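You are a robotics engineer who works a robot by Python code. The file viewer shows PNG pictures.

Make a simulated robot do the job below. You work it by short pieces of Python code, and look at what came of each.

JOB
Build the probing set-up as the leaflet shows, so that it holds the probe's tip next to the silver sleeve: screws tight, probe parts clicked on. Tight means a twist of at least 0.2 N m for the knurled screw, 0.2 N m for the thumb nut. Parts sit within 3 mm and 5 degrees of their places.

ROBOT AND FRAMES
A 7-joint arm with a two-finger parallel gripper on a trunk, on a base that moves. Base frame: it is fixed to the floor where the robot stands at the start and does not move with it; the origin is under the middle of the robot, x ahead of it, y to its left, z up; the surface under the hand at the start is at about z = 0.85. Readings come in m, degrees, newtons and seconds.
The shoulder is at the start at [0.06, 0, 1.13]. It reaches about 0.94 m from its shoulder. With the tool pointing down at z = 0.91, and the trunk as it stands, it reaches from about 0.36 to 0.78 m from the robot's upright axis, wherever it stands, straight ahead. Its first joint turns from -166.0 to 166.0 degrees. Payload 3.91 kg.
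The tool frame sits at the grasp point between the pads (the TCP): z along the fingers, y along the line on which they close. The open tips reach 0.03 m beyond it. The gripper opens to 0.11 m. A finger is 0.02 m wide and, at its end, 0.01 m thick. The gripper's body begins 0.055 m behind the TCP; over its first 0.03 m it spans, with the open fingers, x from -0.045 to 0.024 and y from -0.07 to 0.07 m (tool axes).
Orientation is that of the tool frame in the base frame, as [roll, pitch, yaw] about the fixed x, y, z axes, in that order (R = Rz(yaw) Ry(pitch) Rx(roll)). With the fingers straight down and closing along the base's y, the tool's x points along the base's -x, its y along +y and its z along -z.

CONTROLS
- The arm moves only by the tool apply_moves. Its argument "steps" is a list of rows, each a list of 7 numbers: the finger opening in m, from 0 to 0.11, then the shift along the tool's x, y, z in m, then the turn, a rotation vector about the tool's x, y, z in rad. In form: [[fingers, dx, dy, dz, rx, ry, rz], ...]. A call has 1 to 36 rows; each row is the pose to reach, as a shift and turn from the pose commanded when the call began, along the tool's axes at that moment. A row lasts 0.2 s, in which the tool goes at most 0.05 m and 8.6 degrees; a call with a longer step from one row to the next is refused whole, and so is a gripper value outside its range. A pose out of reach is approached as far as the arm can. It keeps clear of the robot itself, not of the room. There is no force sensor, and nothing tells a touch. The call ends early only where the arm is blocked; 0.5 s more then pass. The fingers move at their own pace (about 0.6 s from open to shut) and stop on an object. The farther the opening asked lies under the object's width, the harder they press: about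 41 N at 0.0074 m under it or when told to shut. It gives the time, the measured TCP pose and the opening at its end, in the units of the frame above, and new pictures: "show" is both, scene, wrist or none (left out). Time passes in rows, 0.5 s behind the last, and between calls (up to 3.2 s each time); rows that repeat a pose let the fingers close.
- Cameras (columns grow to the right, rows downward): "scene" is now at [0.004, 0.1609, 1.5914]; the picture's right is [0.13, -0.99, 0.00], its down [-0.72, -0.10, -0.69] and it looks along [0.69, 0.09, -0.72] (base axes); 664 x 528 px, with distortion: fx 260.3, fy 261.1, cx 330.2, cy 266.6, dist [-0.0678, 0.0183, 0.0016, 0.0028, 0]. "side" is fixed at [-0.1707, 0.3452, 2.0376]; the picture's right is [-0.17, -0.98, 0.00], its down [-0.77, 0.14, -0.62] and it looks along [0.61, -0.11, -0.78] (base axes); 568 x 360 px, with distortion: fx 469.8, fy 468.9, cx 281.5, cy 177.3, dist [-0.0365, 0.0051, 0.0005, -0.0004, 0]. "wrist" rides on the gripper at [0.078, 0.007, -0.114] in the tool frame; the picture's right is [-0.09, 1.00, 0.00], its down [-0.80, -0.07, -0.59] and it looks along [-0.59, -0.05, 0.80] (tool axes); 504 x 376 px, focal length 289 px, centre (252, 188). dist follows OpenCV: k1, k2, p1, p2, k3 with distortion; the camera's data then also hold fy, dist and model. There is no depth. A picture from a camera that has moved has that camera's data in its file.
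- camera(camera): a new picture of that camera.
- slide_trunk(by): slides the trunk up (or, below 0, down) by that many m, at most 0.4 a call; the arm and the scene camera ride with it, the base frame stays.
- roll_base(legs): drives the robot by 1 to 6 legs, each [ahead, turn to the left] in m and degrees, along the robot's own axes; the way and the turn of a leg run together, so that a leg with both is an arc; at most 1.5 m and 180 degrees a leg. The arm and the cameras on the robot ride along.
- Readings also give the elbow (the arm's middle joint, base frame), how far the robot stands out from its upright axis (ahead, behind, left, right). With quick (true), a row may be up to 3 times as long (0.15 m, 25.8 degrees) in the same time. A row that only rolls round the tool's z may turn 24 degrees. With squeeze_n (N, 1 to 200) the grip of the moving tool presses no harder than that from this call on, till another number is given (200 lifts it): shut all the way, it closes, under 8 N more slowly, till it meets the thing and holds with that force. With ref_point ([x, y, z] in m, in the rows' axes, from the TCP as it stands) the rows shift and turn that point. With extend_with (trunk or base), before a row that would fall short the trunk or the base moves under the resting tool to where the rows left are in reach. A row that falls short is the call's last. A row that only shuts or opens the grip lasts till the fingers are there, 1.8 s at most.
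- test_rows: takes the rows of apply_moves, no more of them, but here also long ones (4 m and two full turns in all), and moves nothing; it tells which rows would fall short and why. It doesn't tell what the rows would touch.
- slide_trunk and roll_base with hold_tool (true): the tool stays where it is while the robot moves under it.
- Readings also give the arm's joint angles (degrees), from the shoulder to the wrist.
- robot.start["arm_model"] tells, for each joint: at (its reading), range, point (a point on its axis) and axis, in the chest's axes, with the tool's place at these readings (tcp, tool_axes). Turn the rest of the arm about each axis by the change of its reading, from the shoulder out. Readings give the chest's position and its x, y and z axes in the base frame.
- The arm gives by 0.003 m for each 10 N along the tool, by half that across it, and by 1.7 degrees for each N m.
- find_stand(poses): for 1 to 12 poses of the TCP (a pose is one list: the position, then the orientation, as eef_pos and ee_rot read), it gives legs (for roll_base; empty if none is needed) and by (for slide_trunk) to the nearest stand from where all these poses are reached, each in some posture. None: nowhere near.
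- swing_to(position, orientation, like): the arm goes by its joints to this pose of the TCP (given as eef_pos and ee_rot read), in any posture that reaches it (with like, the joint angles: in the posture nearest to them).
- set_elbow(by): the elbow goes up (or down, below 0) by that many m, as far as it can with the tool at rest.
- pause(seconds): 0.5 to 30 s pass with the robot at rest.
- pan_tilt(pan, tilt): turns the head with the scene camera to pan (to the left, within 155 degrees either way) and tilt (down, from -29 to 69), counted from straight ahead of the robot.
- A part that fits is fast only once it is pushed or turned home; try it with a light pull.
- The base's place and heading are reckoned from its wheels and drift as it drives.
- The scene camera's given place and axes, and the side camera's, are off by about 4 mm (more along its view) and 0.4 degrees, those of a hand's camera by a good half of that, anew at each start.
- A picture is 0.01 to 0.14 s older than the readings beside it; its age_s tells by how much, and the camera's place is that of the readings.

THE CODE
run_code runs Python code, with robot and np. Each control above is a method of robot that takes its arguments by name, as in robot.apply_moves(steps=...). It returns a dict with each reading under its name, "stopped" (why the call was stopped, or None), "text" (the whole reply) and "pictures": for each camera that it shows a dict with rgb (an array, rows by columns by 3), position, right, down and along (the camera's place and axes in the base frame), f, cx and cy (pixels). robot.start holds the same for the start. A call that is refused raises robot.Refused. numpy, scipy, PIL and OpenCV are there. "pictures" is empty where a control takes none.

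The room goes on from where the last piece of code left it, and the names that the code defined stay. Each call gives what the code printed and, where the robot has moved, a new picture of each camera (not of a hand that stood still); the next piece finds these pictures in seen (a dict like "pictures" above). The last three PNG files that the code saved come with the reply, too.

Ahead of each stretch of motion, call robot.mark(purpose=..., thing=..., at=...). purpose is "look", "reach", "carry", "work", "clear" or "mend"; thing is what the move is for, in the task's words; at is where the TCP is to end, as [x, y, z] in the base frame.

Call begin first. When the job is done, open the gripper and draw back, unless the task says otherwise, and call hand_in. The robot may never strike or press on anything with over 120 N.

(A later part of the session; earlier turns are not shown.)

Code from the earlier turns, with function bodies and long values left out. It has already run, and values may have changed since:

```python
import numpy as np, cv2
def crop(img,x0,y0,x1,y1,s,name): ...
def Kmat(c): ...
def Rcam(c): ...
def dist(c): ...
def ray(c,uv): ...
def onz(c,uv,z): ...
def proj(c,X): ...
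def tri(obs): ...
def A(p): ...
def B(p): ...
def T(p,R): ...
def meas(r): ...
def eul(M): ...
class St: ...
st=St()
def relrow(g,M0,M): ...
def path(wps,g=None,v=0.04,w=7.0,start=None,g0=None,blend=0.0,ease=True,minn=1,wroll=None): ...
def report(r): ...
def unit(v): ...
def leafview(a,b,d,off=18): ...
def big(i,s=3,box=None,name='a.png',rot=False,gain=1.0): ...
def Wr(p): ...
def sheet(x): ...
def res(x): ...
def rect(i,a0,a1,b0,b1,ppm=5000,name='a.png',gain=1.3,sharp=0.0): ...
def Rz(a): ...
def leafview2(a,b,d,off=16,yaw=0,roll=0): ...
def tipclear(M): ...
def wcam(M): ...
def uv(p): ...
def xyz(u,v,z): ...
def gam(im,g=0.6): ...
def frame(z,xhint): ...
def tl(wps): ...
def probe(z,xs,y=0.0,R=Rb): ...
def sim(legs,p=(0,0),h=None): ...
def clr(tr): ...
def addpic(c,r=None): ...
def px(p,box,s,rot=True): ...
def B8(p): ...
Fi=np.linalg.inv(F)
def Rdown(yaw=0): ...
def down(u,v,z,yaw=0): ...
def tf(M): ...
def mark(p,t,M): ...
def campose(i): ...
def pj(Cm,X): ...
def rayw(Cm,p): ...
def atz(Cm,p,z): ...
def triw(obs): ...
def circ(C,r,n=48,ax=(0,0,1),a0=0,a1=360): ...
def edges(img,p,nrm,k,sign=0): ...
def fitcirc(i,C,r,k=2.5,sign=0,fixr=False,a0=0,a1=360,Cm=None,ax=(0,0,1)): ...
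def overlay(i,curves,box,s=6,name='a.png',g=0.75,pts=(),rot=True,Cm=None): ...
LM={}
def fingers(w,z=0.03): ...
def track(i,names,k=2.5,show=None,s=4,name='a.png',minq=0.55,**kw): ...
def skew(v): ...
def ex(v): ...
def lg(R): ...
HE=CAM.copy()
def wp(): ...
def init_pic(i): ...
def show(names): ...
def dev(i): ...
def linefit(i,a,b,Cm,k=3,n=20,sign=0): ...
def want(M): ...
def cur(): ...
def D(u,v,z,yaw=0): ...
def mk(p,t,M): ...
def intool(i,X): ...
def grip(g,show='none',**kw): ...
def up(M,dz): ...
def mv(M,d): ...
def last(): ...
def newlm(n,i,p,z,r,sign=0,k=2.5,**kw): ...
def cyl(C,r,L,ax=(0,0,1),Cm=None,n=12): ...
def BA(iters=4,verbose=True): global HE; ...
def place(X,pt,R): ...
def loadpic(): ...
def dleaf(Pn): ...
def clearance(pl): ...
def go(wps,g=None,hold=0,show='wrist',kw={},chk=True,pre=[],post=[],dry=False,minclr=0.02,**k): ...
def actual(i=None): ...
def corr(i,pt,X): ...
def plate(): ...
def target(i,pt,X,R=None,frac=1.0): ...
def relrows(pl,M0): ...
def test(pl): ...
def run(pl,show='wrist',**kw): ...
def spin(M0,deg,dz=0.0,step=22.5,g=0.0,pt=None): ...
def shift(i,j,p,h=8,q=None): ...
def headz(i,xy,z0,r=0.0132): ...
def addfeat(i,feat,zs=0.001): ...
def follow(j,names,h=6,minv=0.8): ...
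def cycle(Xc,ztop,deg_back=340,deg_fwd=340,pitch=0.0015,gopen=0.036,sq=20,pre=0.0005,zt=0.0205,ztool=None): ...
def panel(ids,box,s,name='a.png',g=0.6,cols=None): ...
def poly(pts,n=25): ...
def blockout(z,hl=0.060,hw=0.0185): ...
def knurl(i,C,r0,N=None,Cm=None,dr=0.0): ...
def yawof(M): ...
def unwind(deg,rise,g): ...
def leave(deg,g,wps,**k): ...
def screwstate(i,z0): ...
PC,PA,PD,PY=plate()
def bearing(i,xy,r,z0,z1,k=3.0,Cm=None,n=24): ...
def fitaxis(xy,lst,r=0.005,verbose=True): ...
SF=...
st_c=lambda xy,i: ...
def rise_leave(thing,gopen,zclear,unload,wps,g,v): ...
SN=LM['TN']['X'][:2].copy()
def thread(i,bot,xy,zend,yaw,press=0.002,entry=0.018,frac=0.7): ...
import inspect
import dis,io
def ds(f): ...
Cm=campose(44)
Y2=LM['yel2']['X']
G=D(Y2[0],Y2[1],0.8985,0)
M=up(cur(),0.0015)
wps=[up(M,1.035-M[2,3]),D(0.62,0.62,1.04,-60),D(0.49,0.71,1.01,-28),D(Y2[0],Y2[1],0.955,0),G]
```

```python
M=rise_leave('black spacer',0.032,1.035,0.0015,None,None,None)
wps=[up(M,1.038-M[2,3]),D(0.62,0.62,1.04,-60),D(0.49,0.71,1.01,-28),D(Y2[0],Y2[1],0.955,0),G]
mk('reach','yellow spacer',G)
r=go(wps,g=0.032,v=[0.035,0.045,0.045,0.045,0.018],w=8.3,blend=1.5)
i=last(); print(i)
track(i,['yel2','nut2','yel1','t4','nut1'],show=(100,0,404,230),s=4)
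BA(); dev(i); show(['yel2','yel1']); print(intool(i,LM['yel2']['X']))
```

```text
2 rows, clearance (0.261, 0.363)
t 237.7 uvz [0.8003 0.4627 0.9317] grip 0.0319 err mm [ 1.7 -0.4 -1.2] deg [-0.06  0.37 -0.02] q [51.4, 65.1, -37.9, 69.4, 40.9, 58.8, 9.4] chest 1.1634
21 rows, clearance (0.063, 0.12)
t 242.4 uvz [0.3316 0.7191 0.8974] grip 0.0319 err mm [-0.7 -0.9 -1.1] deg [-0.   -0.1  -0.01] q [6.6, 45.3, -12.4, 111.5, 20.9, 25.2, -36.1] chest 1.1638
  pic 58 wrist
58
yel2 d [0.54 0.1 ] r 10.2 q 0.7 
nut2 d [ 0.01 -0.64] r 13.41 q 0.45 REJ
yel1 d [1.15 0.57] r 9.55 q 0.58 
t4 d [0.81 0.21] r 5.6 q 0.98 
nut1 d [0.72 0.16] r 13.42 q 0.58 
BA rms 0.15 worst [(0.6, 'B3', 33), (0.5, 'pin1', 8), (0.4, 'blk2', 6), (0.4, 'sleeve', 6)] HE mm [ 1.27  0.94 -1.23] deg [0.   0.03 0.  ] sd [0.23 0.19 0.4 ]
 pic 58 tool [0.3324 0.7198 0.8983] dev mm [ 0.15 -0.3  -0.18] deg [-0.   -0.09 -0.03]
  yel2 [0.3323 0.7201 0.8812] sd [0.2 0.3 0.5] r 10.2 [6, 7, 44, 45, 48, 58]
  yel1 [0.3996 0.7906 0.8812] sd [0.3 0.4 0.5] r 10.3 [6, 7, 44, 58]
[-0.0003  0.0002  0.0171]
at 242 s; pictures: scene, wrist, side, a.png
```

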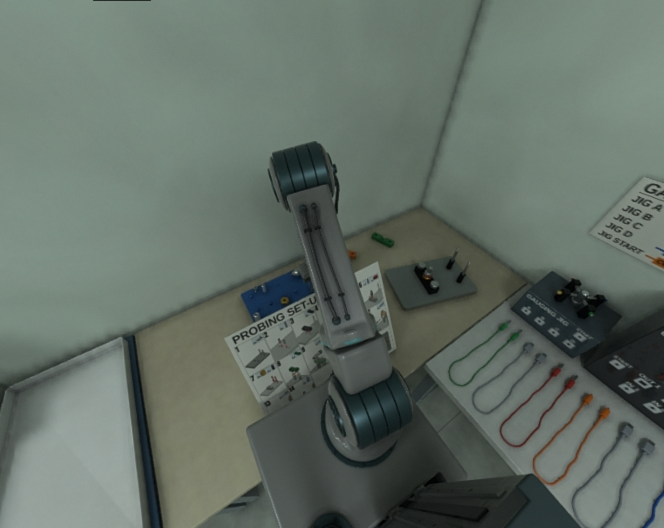

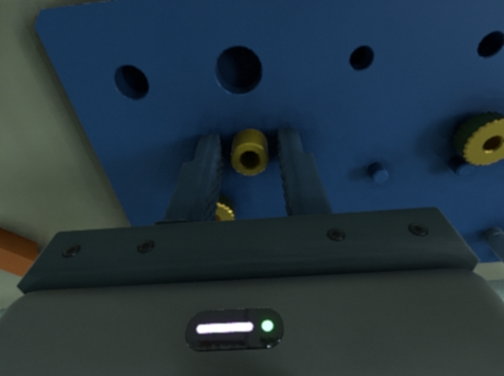

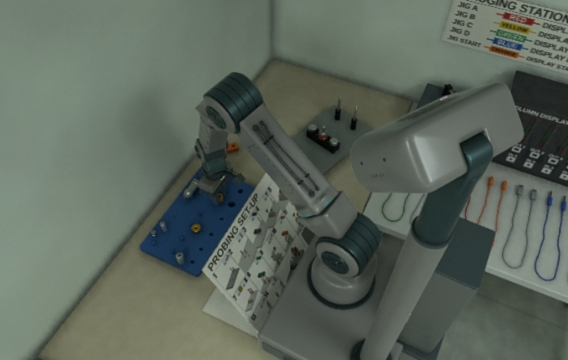

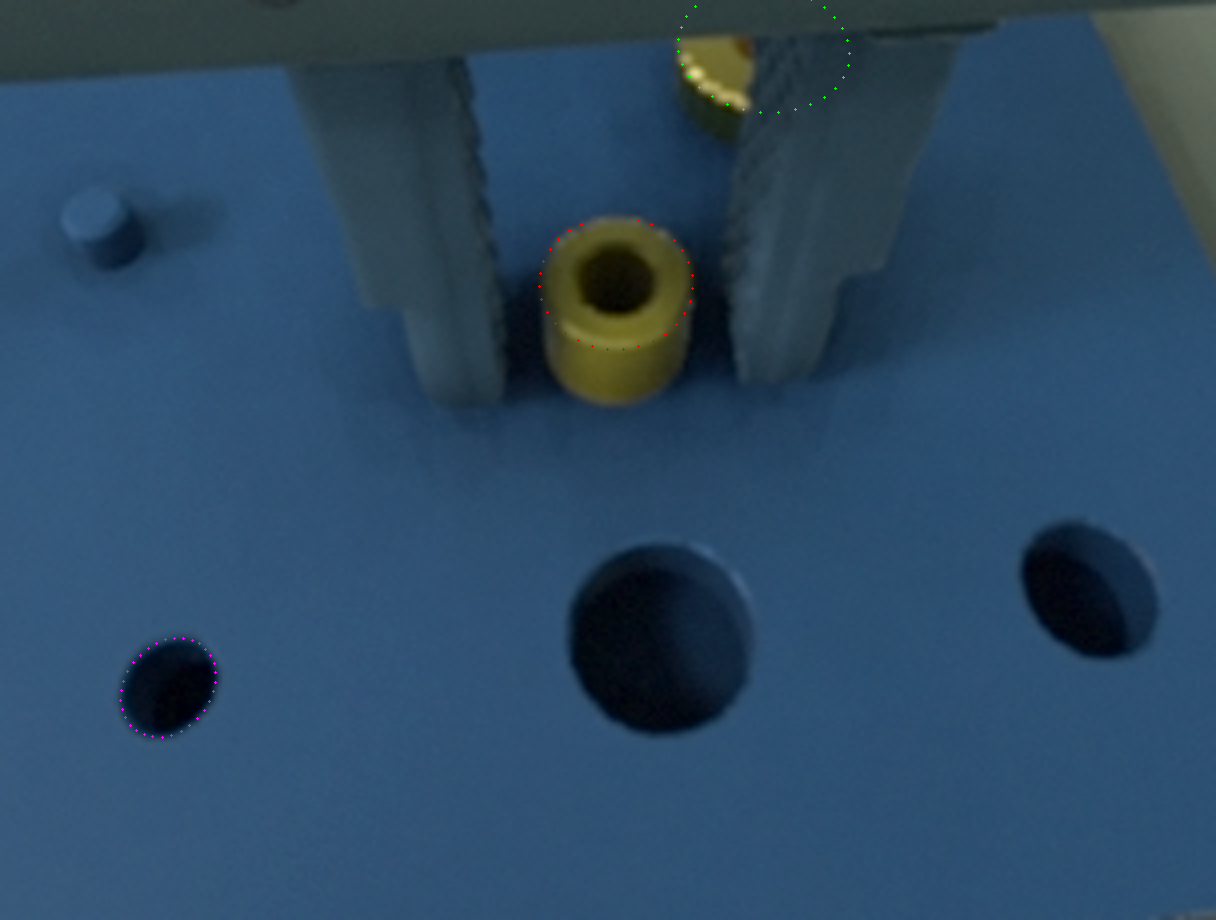

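```python
LM['yel1']['obs'].pop(58,None); LM['yel1'].get('robs',{}).pop(58,None)
BA()
M=cur()
mk('carry','yellow spacer',D(SF[0],SF[1],0.947,-75))
r=go([],pre=[(0.024,M),(0.0,M)],show='none')
H=D(SF[0],SF[1],1.036,-75)
r=go([up(M,0.045),D(0.49,0.71,1.03,-28),D(0.72,0.58,1.05,-65),H],v=[0.022,0.045,0.045,0.035],w=8.3,blend=1.5)
i=last(); print(i)
track(i,['S1','S2','MT','TN'],show=(100,0,404,230),s=4)
BA(); dev(i)
```

```text
BA rms 0.15 worst [(0.6, 'B3', 33), (0.5, 'pin1', 8), (0.4, 'blk2', 6), (0.4, 'sleeve', 6)] HE mm [ 1.34  1.   -1.22] deg [0.02 0.   0.01] sd [0.23 0.19 0.4 ]
2 rows, clearance (0.096, 0.12)
t 243.1 uvz [0.3332 0.7193 0.8999] grip 0.0185 err mm [ 0.9 -0.8  1.4] deg [ 0.01 -0.09 -0.01] q [6.5, 45.2, -12.4, 111.5, 20.8, 25.3, -36.1] chest 1.1638
17 rows, clearance (0.061, 0.12)
t 246.9 uvz [0.8191 0.5293 1.0348] grip 0.0185 err mm [ 0.4 -1.4 -1.2] deg [-0.15  0.17 -0.01] q [52.2, 62.1, -34.3, 52.5, 31.4, 73.0, -6.8] chest 1.1637
  pic 59 wrist
59
S1 none
S2 none
MT none
TN d [0.72 0.01] r 3.56 q 0.67 
BA rms 0.15 worst [(0.6, 'B3', 33), (0.5, 'pin1', 8), (0.4, 'blk2', 6), (0.4, 'sleeve', 6)] HE mm [ 1.34  1.   -1.21] deg [0.02 0.   0.01] sd [0.23 0.19 0.4 ]
 pic 59 tool [0.8188 0.5299 1.0356] dev mm [ 0.1 -0.8 -0.3] deg [-0.09  0.12 -0.03]
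at 247 s; pictures: scene, wrist, side, a.png
```

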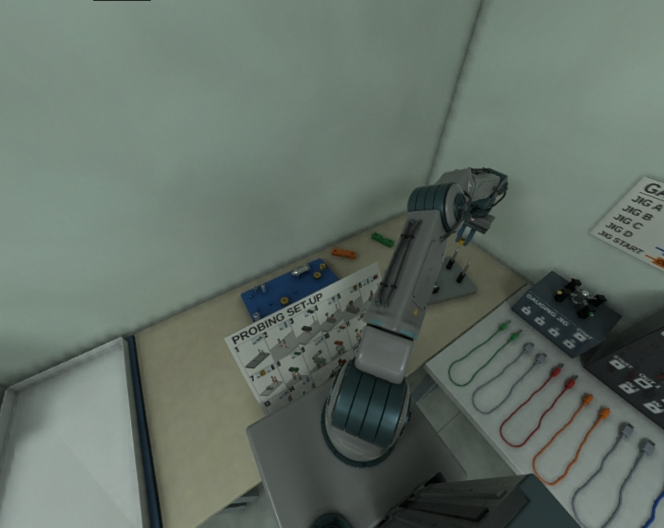

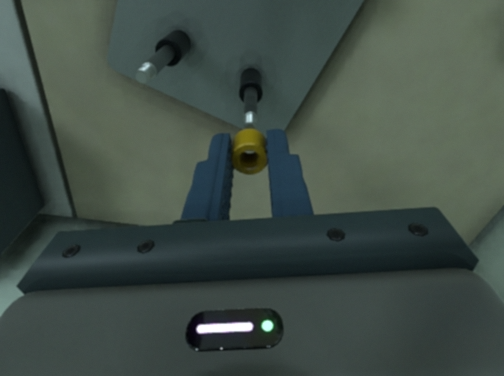

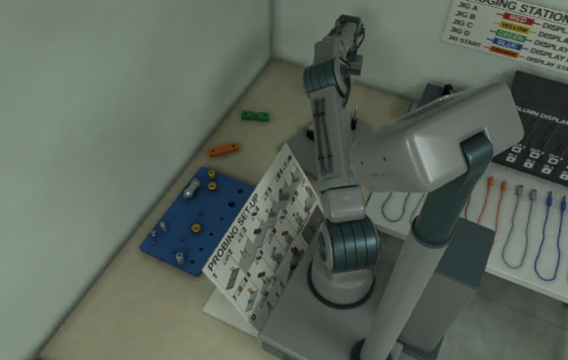

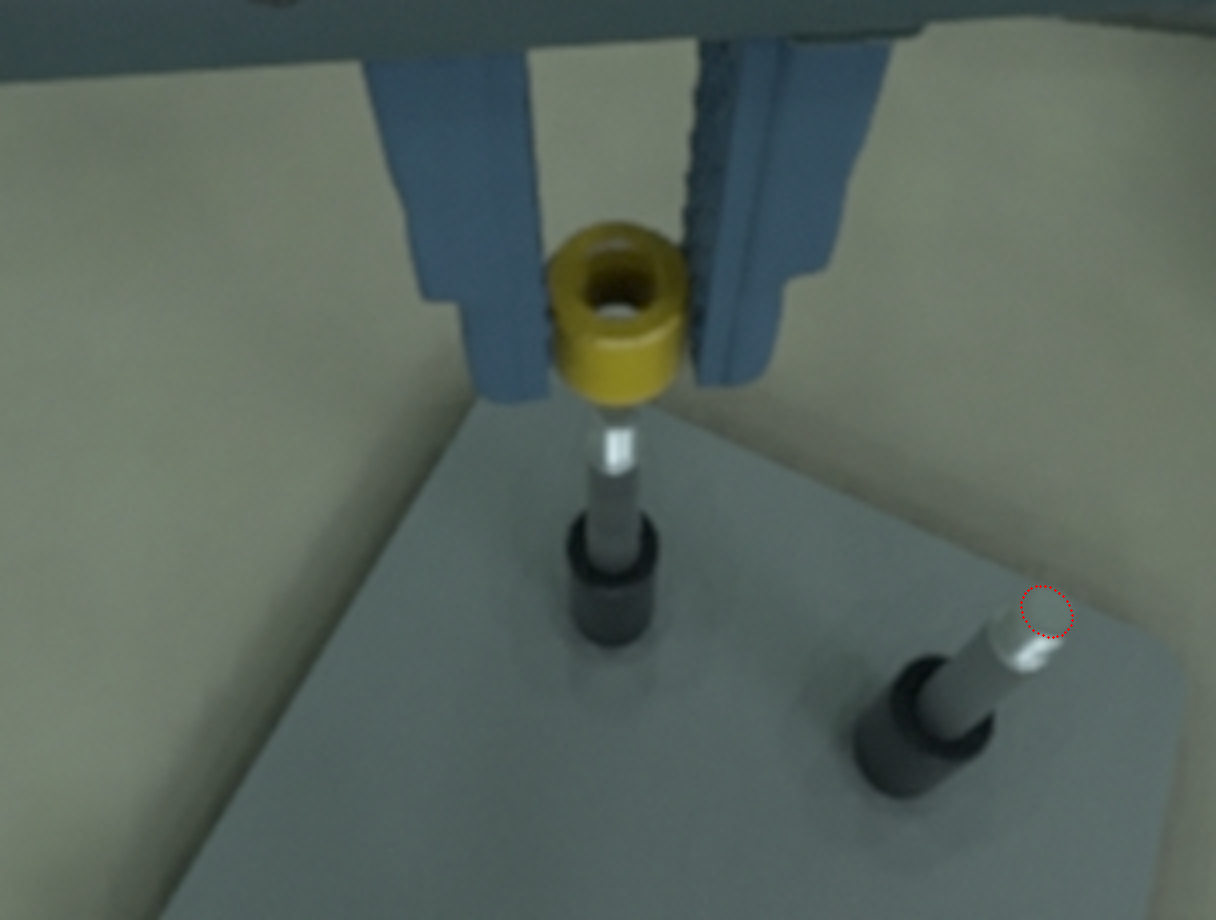

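```python
print(fitcirc(59,np.array([-0.0003,0,0.0175]),0.0100,Cm=HE))
print(fitcirc(59,np.array([-0.0003,0,0.0172]),0.0052,Cm=HE))
Cm=campose(59)
cs=[circ(np.r_[SF,0.9133],0.0095),circ(np.r_[SF,0.8705],0.0095),circ(np.r_[SF,0.962],0.005),circ(np.r_[SN,0.9133],0.0095),circ(np.r_[SN,0.8705],0.0095),circ(np.r_[SN,0.962],0.005)]
Tm=st.pics[59]['tool']
cs+= [circ((Tm@np.r_[-0.0003,0,0.0172,1])[:3],0.0098),circ((Tm@np.r_[-0.0003,0,0.0335,1])[:3],0.0098)]
overlay(59,cs,(120,20,300,190),s=6)
for xy in (SF,SN):
    print(bearing(59,xy,0.005,0.925,0.958), bearing(59,xy,0.0095,0.875,0.905))
```

```text
{'p': array([249.2428, 159.8929]), 'r': np.float64(0.009172136979254645), 'C': array([-0.0007,  0.    ,  0.0172]), 'rms': 0.22845841874661676, 'q': 0.8333333333333334}
{'p': array([248.2602, 160.0356]), 'r': np.float64(0.004535506122226109), 'C': array([-0.0005, -0.0005,  0.017 ]), 'rms': 0.3828852494822203, 'q': 0.6666666666666666}
(array([-0.1687,  0.9857]), np.float64(0.3845119382492502), np.float64(0.004604888787238611)) (array([-0.1687,  0.9857]), np.float64(0.3842261127820176), np.float64(0.009327571813280373))
(array([0.6861, 0.7275]), np.float64(0.8845958117887938), np.float64(0.00496902791468505)) (array([0.6861, 0.7275]), np.float64(0.8848006976453124), np.float64(0.009535743702350677))
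at 247 s; pictures: a.png
```

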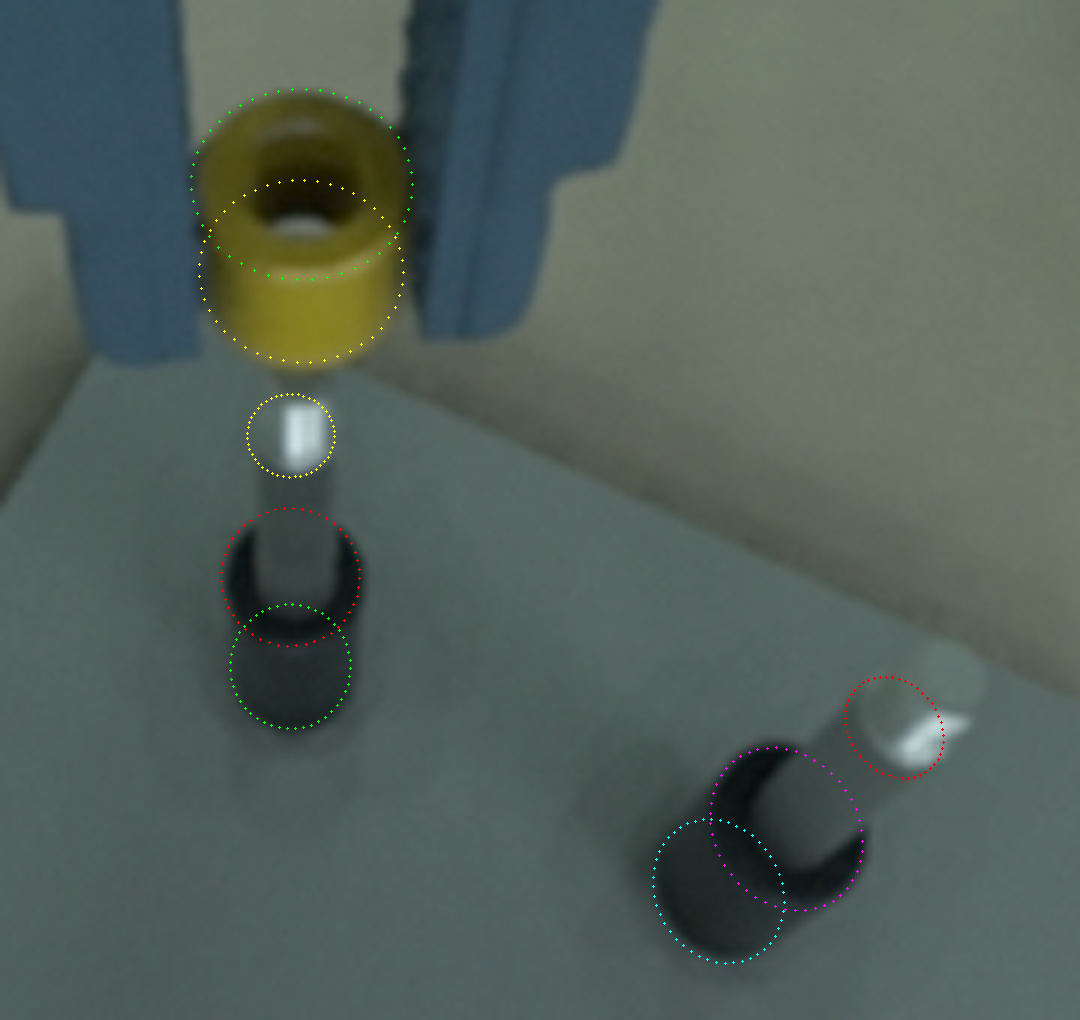

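```python
j=thread(59,np.array([-0.0005,0,0.034]),SF-0.0005*np.array([-0.1687,0.9857]),0.9133,-75,press=0.002)
big(j,s=4,box=(120,20,380,230),rot=True)
```

```text
7 rows, clearance (0.274, 0.29)
t 248.5 uvz [0.8182 0.5313 0.9966] grip 0.0185 err mm [0.1 0.6 0.1] deg [-0.12  0.27  0.07] q [51.6, 65.2, -35.0, 54.0, 33.8, 69.4, -8.1] chest 1.1649
7 rows, clearance (0.274, 0.29)
t 250.3 uvz [0.8193 0.5305 0.9487] grip 0.0185 err mm [ 1.2 -0.2  3.2] deg [-0.11 -0.14 -0.03] q [51.9, 68.7, -33.5, 54.8, 34.6, 64.6, -8.6] chest 1.1656
  pic 60 wrist
 pic 60 tool [0.8192 0.5304 0.9488] dev mm [ 1.02 -0.26  3.32] deg [-0.13 -0.17 -0.05]
at 250 s; pictures: scene, wrist, side, a.png
```

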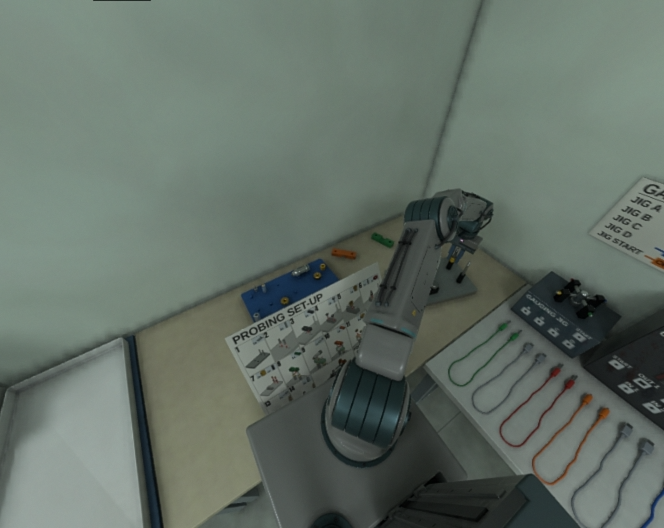

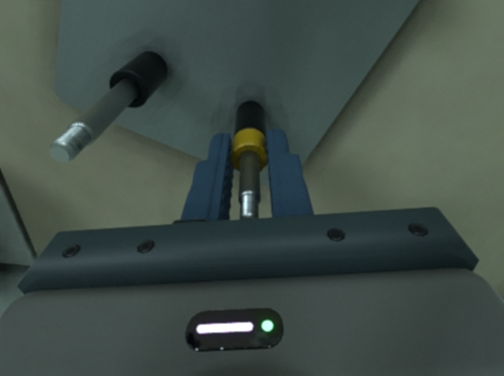

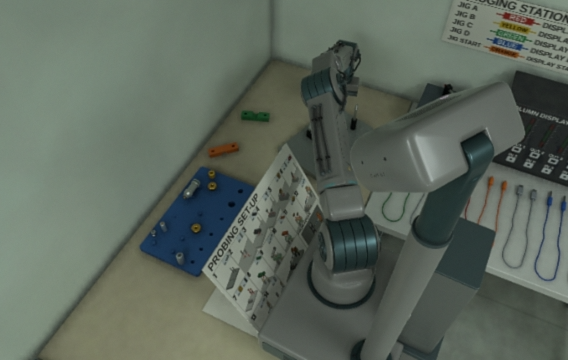

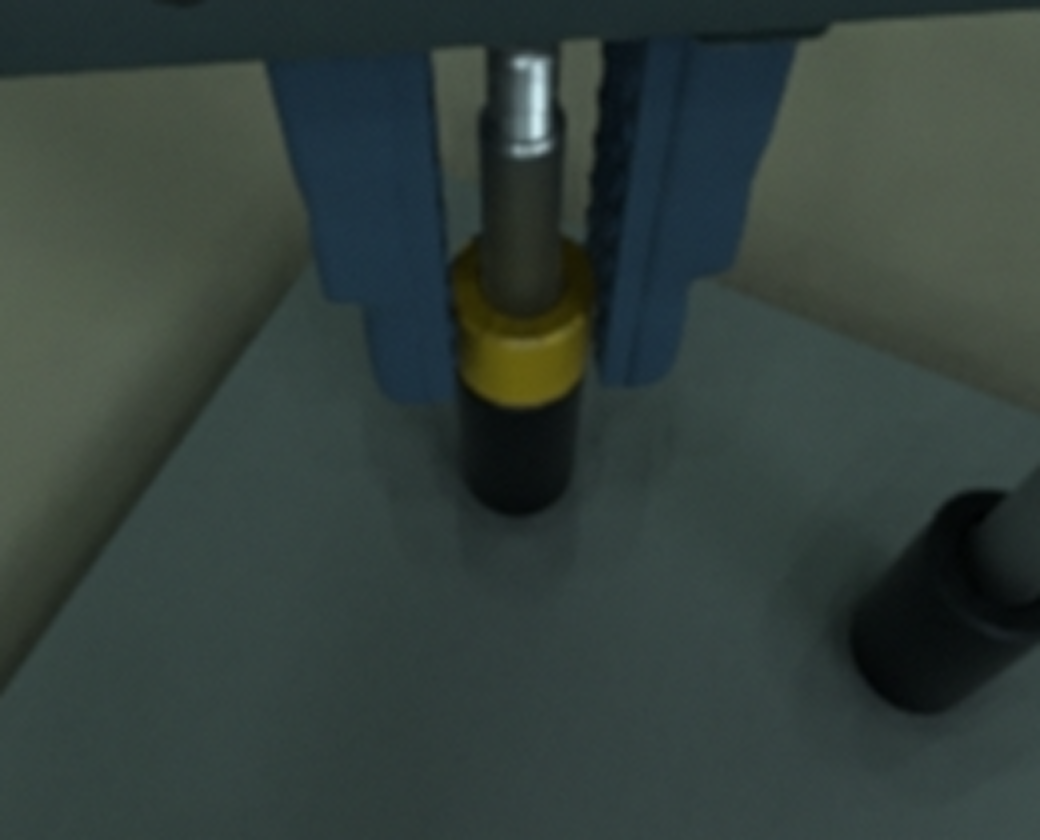

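```python
M=rise_leave('yellow spacer',0.032,1.035,0.003,None,None,None)
Y1=LM['yel1']['X']
G=D(Y1[0],Y1[1],0.8985,0)
wps=[up(M,1.038-M[2,3]),D(0.55,0.70,1.02,-32),D(Y1[0],Y1[1],0.955,0),G]
mk('reach','yellow spacer',G)
r=go(wps,g=0.032,v=[0.035,0.045,0.045,0.018],w=8.3,blend=1.5)
i=last(); print(i)
track(i,['yel1','nut2'],show=(0,0,504,300),s=3)
BA(); dev(i); show(['yel1']); print(intool(i,LM['yel1']['X']))
```

```text
2 rows, clearance (0.274, 0.29)
t 250.9 uvz [0.8194 0.5307 0.9483] grip 0.0326 err mm [ 1.2 -0.  -0.2] deg [-0.11 -0.14 -0.03] q [51.9, 68.6, -33.5, 55.0, 34.5, 64.5, -8.6] chest 1.165
19 rows, clearance (0.091, 0.05)
t 255.1 uvz [0.3989 0.7912 0.8979] grip 0.0326 err mm [-1.   0.7 -0.6] deg [-0.2  -0.2  -0.11] q [10.0, 53.8, -15.4, 91.5, 20.3, 37.6, -37.3] chest 1.1632
  pic 61 wrist
61
yel1 d [-2.05  0.04] r 10.19 q 0.92 
nut2 d [-2.31 -0.59] r 13.29 q 0.72 
BA rms 0.15 worst [(0.6, 'B3', 33), (0.5, 'pin1', 8), (0.4, 'blk2', 6), (0.4, 'sleeve', 6)] HE mm [ 1.37  1.12 -1.23] deg [ 0.04 -0.    0.04] sd [0.23 0.19 0.4 ]
 pic 61 tool [0.3989 0.791  0.8984] dev mm [-0.95  0.5  -0.07] deg [-0.15 -0.09 -0.11]
  yel1 [0.4003 0.7906 0.8811] sd [0.3 0.3 0.5] r 10.3 [6, 7, 44, 61]
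[ 0.0004 -0.0013  0.0173]
at 255 s; pictures: scene, wrist, side, a.png
```

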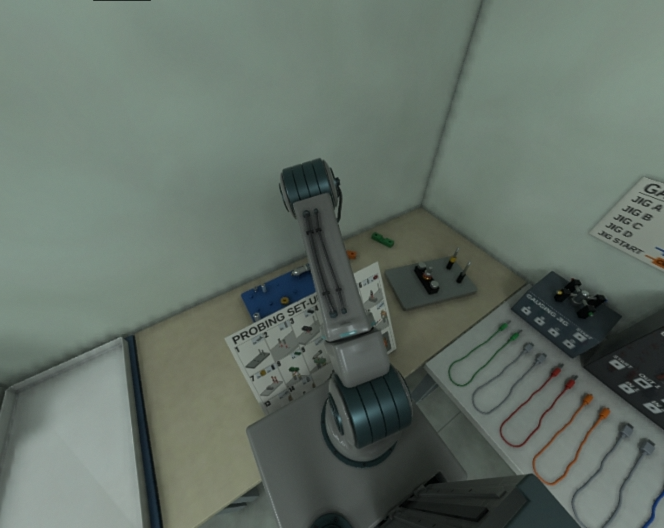

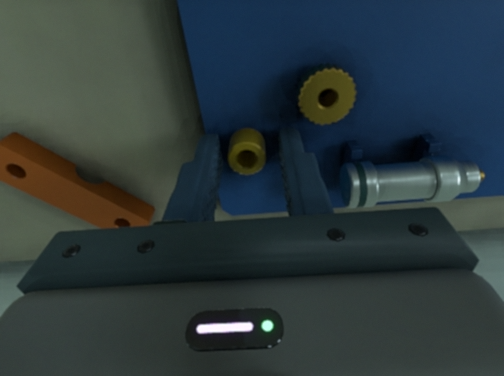

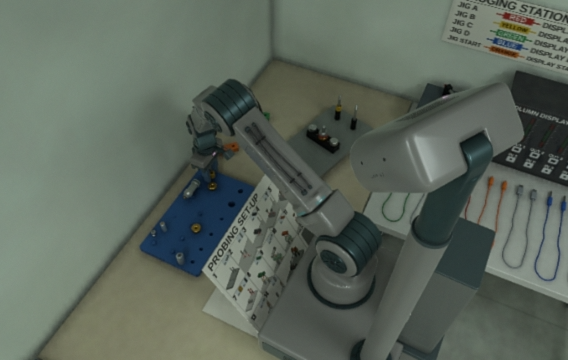

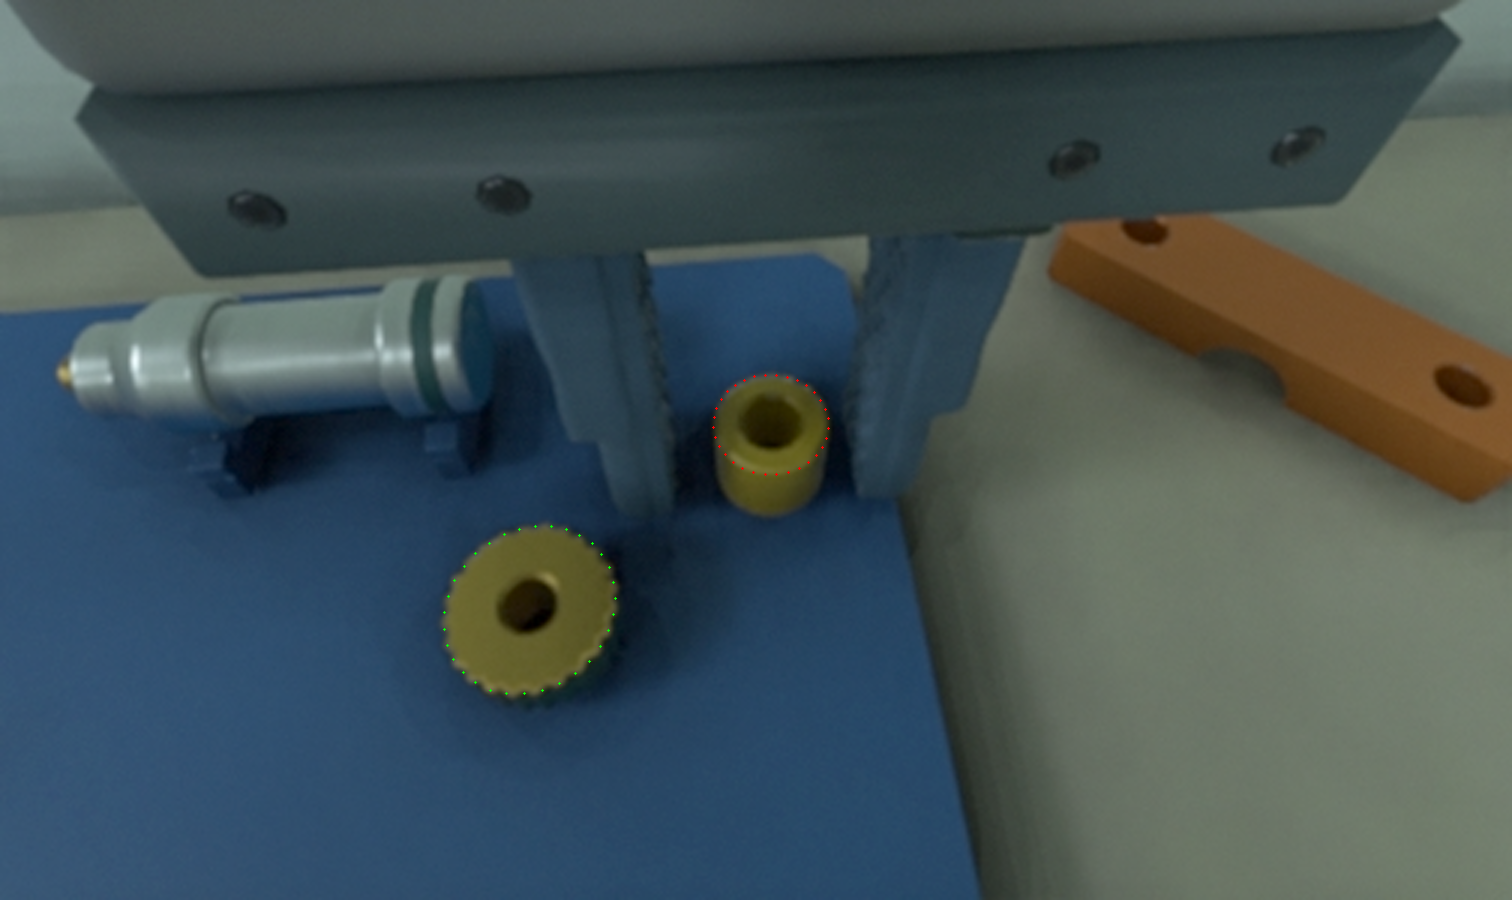

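```python
M=mv(cur(),np.array([0.0010,-0.0003,0]))
mk('carry','yellow spacer',D(SN[0],SN[1],0.948,-105))
r=go([],pre=[(0.025,M),(0.0,M)],show='none')
H=D(SN[0],SN[1],1.036,-105)
r=go([up(M,0.045),D(0.52,0.70,1.03,-32),D(0.72,0.53,1.05,-88),H],v=[0.022,0.045,0.045,0.035],w=8.3,blend=1.5)
i=last(); print(i)
dev(i)
print(fitcirc(i,np.array([-0.0003,0,0.0172]),0.0095,Cm=HE))
Tm=st.pics[i]['tool']
cs=[circ(np.r_[SF,0.931],0.0095),circ(np.r_[SF,0.8705],0.0095),circ(np.r_[SF,0.962],0.005),circ(np.r_[SN,0.9133],0.0095),circ(np.r_[SN,0.8705],0.0095),circ(np.r_[SN,0.962],0.005)]
cs+= [circ((Tm@np.r_[-0.0003,0,0.0172,1])[:3],0.0095),circ((Tm@np.r_[-0.0003,0,0.034,1])[:3],0.0095)]
overlay(i,cs,(200,20,390,190),s=6)
for xy in (SF,SN):
    for b in (bearing(i,xy,0.005,0.935,0.958), bearing(i,xy,0.0095,0.875,0.905)): print(b[0],round((b[1]-b[0]@xy)*1e3,2),b[2])
```

```text
2 rows, clearance (0.157, 0.05)
t 255.6 uvz [0.3998 0.7899 0.8975] grip 0.0185 err mm [-1.  -0.3 -1. ] deg [-0.1  -0.2  -0.11] q [10.1, 53.8, -15.4, 91.5, 20.3, 37.6, -37.4] chest 1.1632
18 rows, clearance (0.074, 0.05)
t 259.7 uvz [0.7986 0.4643 1.0345] grip 0.0185 err mm [ 0.5  0.8 -1.5] deg [-0.08 -0.29 -0.11] q [48.9, 57.6, -43.2, 68.8, 38.5, 67.5, 10.9] chest 1.1646
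  pic 62 wrist
62
 pic 62 tool [0.7979 0.4636 1.0353] dev mm [-0.19  0.04 -0.72] deg [-0.09 -0.09 -0.05]
{'p': array([249.1645, 159.5792]), 'r': np.float64(0.00921398855737893), 'C': array([-0.0004,  0.    ,  0.0171]), 'rms': 0.21274013191897576, 'q': 0.8333333333333334}
[-0.3778  0.9259] -0.71 0.004971925736337999
[-0.3778  0.9259] -0.33 0.009441789268264694
[0.3579 0.9338] -0.15 0.004432611435317971
[0.3579 0.9338] -0.17 0.009197062100730046
at 260 s; pictures: scene, wrist, side, a.png
```

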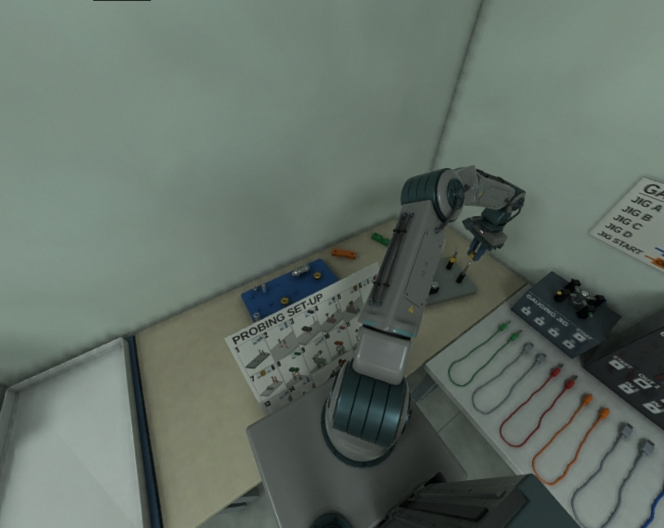

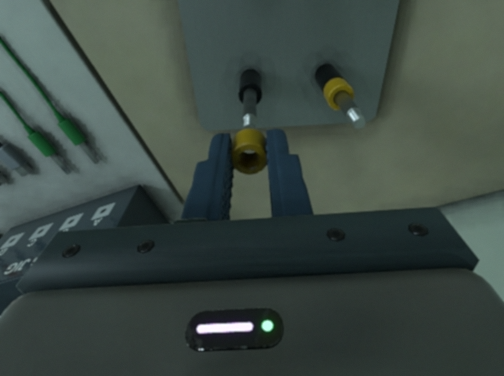

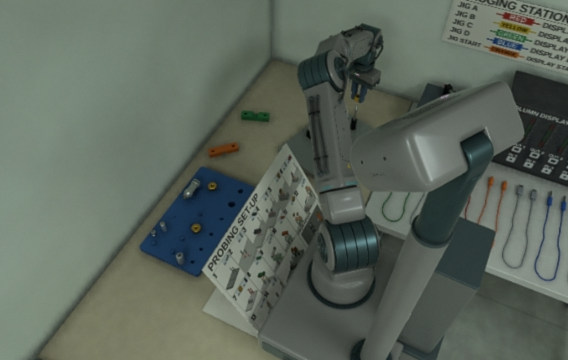

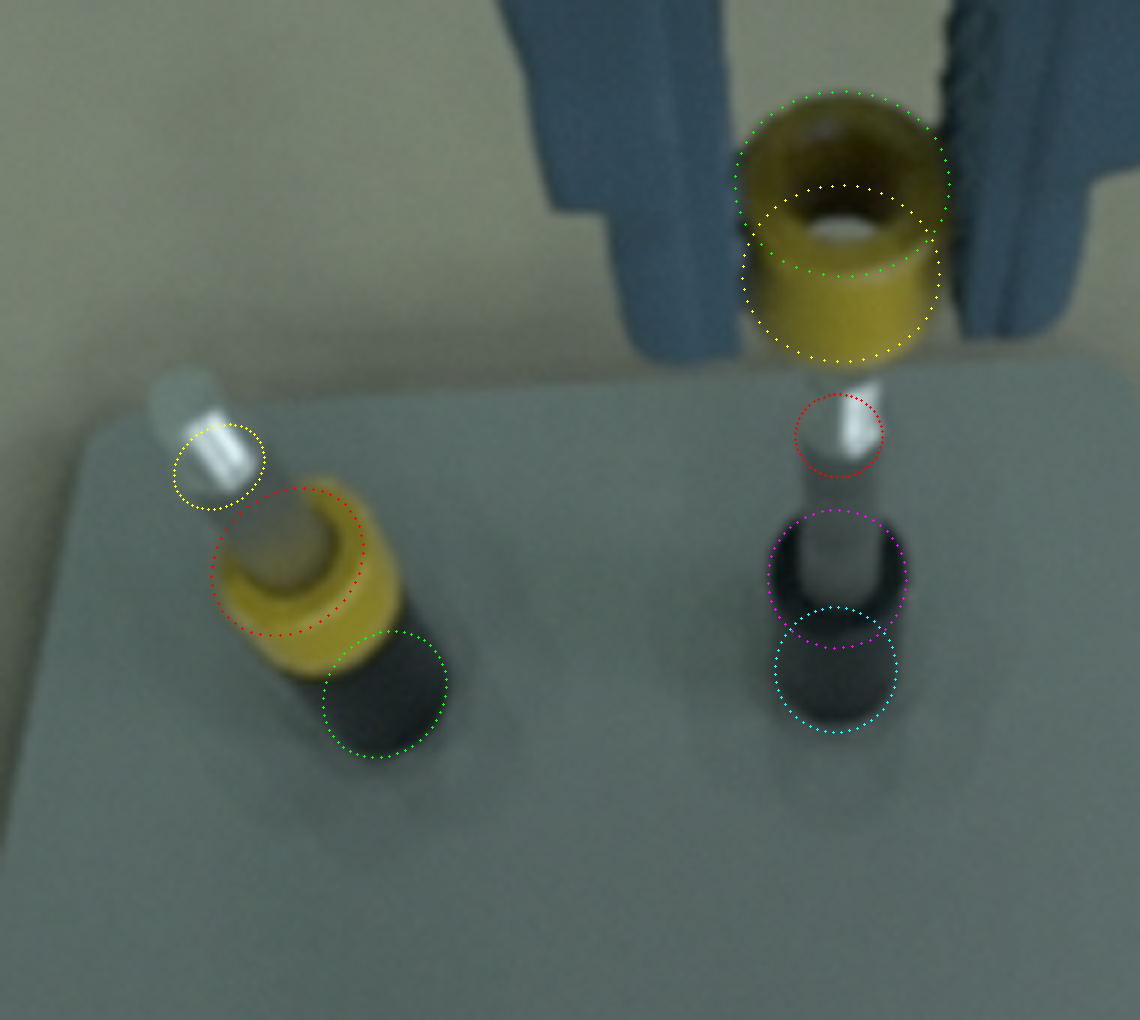

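```python
j=thread(62,np.array([-0.0003,0,0.0343]),SN+0.0005*np.array(PA[:2]),0.9135,-105,press=0.0015)
big(j,s=4,box=(120,20,440,230),rot=True)
```

```text
7 rows, clearance (0.266, 0.363)
t 261.6 uvz [0.7985 0.4635 0.9963] grip 0.0185 err mm [ 0.1  0.  -0.8] deg [ 0.02  0.23 -0.04] q [49.9, 60.4, -41.3, 69.2, 39.7, 64.5, 10.1] chest 1.1646
7 rows, clearance (0.261, 0.363)
t 263.4 uvz [0.7985 0.463  0.9471] grip 0.0185 err mm [ 0.1 -0.5  0.3] deg [-0.11  0.15 -0.04] q [50.7, 64.2, -39.2, 69.6, 41.1, 60.0, 9.3] chest 1.1646
  pic 63 wrist
 pic 63 tool [0.7979 0.4636 0.9478] dev mm [-0.44  0.15  1.  ] deg [-0.11  0.17 -0.06]
at 263 s; pictures: scene, wrist, side, a.png
```

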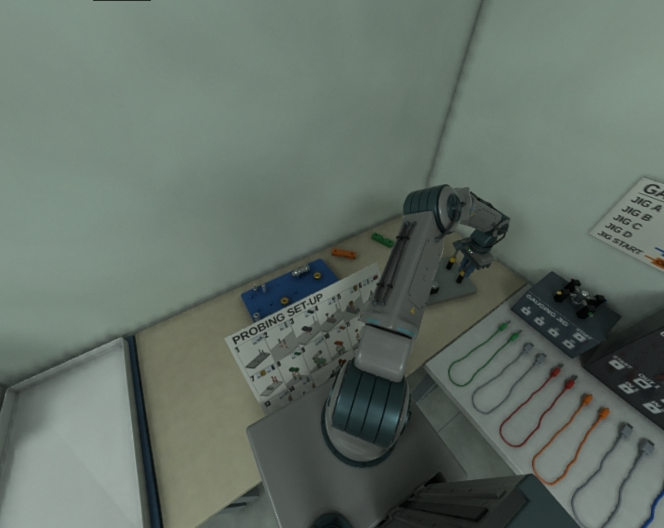

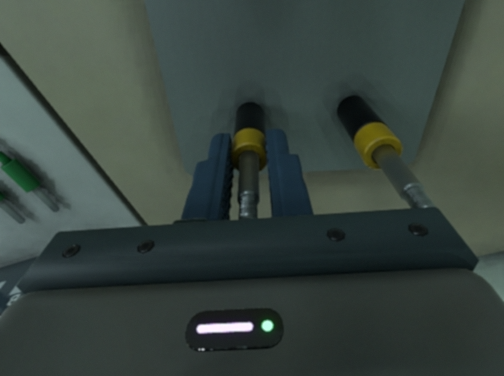

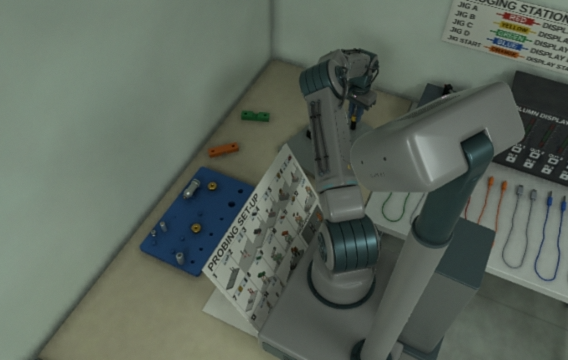

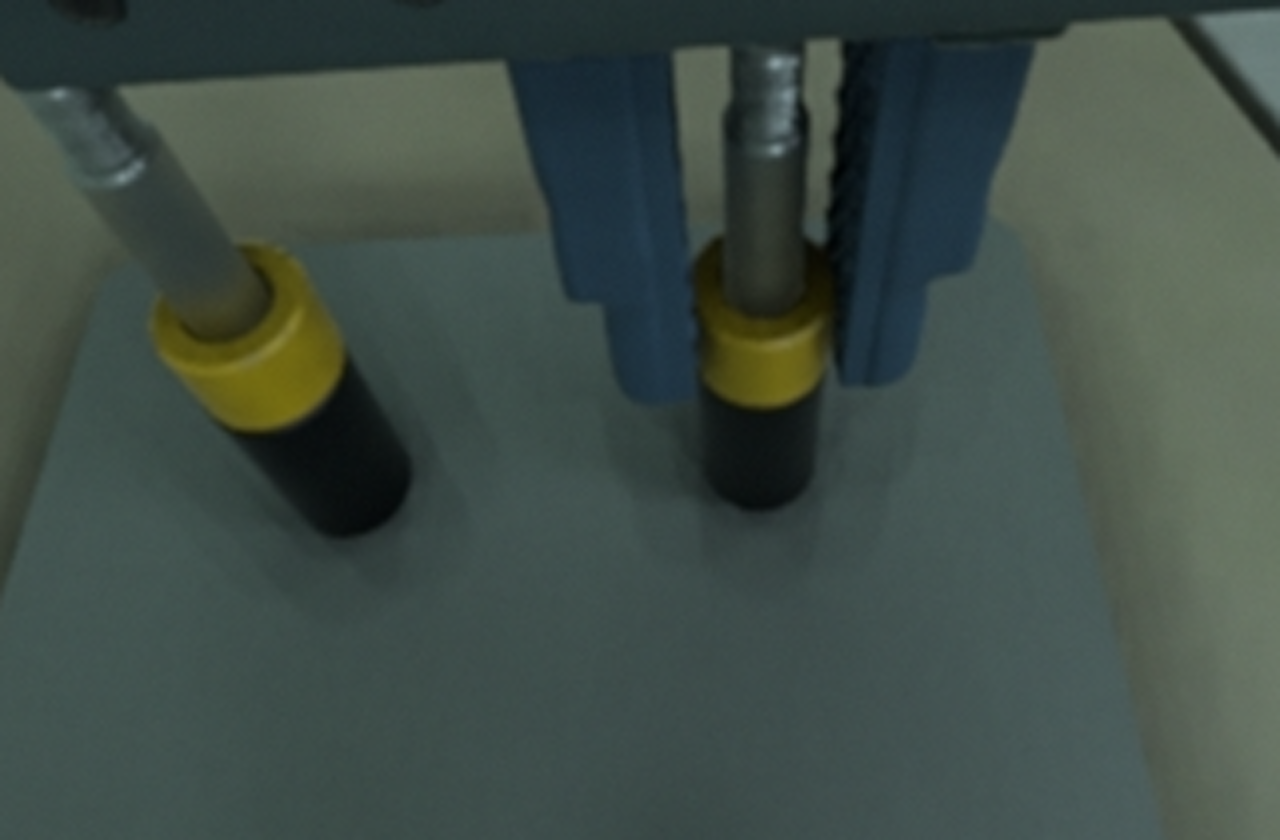

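```python
from PIL import Image
sc=robot.camera(camera='scene')['pictures']['scene']; sd=robot.camera(camera='side')['pictures']['side']
def crp(im,box,s,g=0.8):
    a=np.array(Image.fromarray(im).crop(box).resize(((box[2]-box[0])*s,(box[3]-box[1])*s),Image.BICUBIC)).astype(float)/255
    return (a**g*255).astype(np.uint8)
a=crp(sc['rgb'],(320,220,410,275),10); b=crp(sd['rgb'],(195,100,285,165),10)
Image.fromarray(np.vstack([a,b])).save('a.png')
# which wrist pics see the green block
for i in range(len(st.pics)):
    try:
        p=pj(campose(i),np.array([[0.706,0.795,0.86]]))[0]
        Cm=campose(i)
        if -10<p[0]<514 and -10<p[1]<225: print(i,np.round(p))
    except Exception as e: pass
print({k:v for k,v in sc.items() if k!='rgb'})
print({k:v for k,v in sd.items() if k!='rgb'})
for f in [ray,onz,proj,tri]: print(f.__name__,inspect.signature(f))
ds(ray); ds(onz); ds(tri); ds(proj)
```

```text
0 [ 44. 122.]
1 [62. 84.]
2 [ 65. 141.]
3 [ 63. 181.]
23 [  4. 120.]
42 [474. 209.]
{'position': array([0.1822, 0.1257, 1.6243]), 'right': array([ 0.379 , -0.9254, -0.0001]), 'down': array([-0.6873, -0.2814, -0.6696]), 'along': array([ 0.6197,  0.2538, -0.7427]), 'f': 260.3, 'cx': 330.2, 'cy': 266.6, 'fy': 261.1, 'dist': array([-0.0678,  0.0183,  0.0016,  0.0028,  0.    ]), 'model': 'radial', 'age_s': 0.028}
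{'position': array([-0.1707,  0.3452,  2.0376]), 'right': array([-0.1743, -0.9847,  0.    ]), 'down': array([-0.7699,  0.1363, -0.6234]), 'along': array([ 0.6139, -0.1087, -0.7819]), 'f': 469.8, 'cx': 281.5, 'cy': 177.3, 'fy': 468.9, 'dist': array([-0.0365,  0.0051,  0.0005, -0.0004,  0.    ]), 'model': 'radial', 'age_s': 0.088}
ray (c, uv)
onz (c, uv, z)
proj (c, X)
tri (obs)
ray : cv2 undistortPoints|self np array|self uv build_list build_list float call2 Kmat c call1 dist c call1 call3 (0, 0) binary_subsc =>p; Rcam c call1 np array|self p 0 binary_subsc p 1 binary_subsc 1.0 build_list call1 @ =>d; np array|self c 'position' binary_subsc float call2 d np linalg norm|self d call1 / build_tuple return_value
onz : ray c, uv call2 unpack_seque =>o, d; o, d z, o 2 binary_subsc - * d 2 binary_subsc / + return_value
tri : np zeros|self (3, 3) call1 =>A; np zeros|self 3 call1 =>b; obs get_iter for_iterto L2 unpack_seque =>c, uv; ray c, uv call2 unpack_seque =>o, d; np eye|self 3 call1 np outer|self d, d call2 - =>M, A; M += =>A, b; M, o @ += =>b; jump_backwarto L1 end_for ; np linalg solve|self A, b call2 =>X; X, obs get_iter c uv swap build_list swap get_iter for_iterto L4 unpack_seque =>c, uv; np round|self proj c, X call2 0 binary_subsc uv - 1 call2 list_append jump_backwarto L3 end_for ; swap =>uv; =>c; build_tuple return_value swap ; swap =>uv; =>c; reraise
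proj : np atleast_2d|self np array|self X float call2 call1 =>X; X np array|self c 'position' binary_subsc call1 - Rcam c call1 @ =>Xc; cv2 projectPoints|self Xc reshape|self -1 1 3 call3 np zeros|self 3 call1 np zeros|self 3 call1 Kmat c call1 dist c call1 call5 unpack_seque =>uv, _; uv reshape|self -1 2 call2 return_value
at 263 s; pictures: a.png
```

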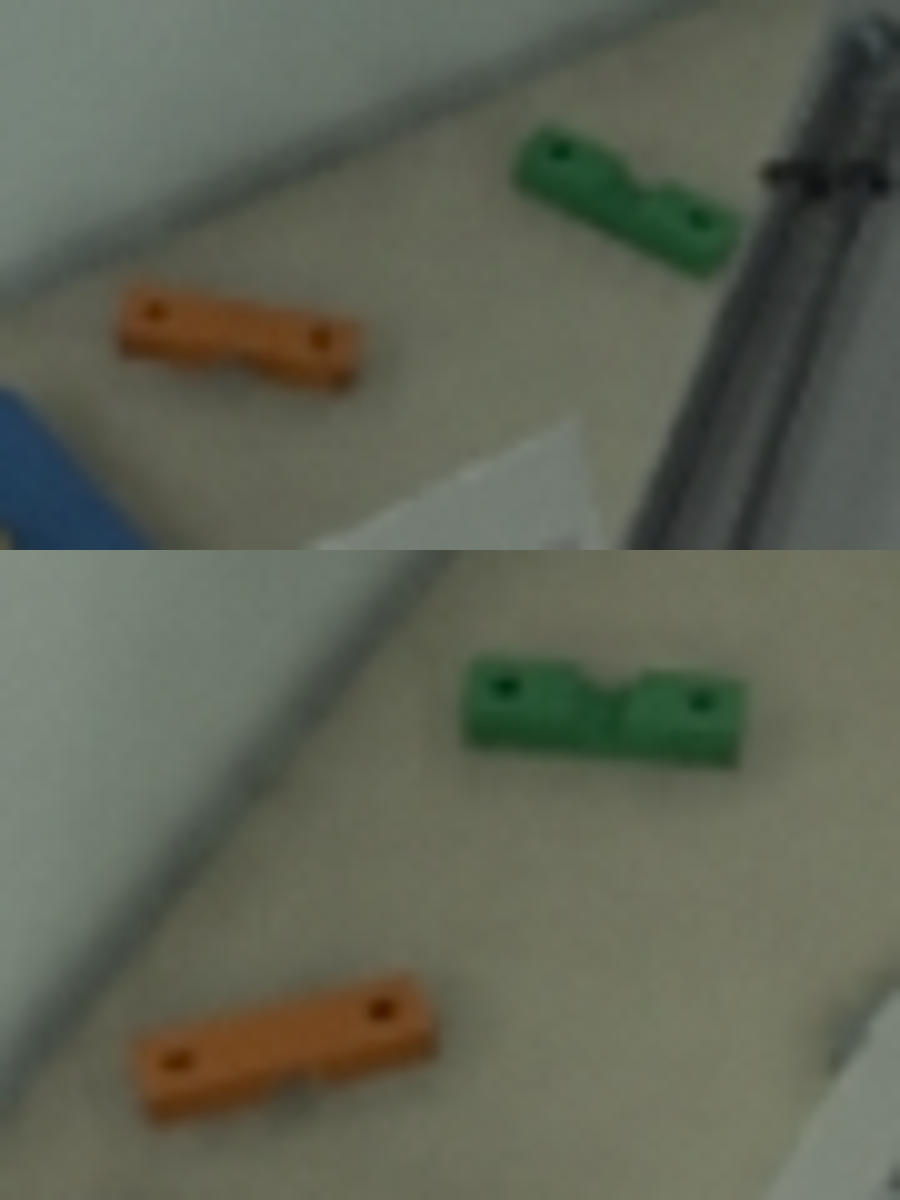

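```python
def tb(X): return (Fi@np.r_[X,1])[:3]
def cpx(p,box,s): return np.array([box[0]+(p[0]+0.5)/s-0.5,box[1]+(p[1]+0.5)/s-0.5])
bs=(320,220,410,275); bd=(195,100,285,165)
P={'o1':((154,312),(177,1061-550)),'o2':((321,338),(383,1010-550)),'g1':((561,150),(506,686-550)),'g2':((699,217),(702,701-550))}
for n,(a,b) in P.items():
    z=0.866
    print(n,np.round(tb(onz(sc,cpx(a,bs,10),z)),4),np.round(tb(onz(sd,cpx(b,bd,10),z)),4))
for i in range(len(st.pics)):
    p=pj(campose(i),np.array([[0.516,0.812,0.86]]))[0]
    if -10<p[0]<514 and -10<p[1]<235: print(i,np.round(p))
panel([23,42,6,10],(0,0,504,280),2,name='a.png',cols=2)
big(61,s=6,box=(0,110,180,250),rot=True,name='b.png')
```

```text
o1 [0.4964 0.855  0.866 ] [0.5004 0.846  0.866 ]
o2 [0.5467 0.8061 0.866 ] [0.5506 0.7954 0.866 ]
g1 [0.7042 0.8465 0.866 ] [0.7069 0.8338 0.866 ]
g2 [0.7277 0.7808 0.866 ] [0.7308 0.7671 0.866 ]
0 [131. 118.]
1 [171.  80.]
2 [166. 136.]
3 [159. 176.]
6 [ 85. 147.]
10 [503. 102.]
61 [ 75. 184.]
at 263 s; pictures: b.png
```

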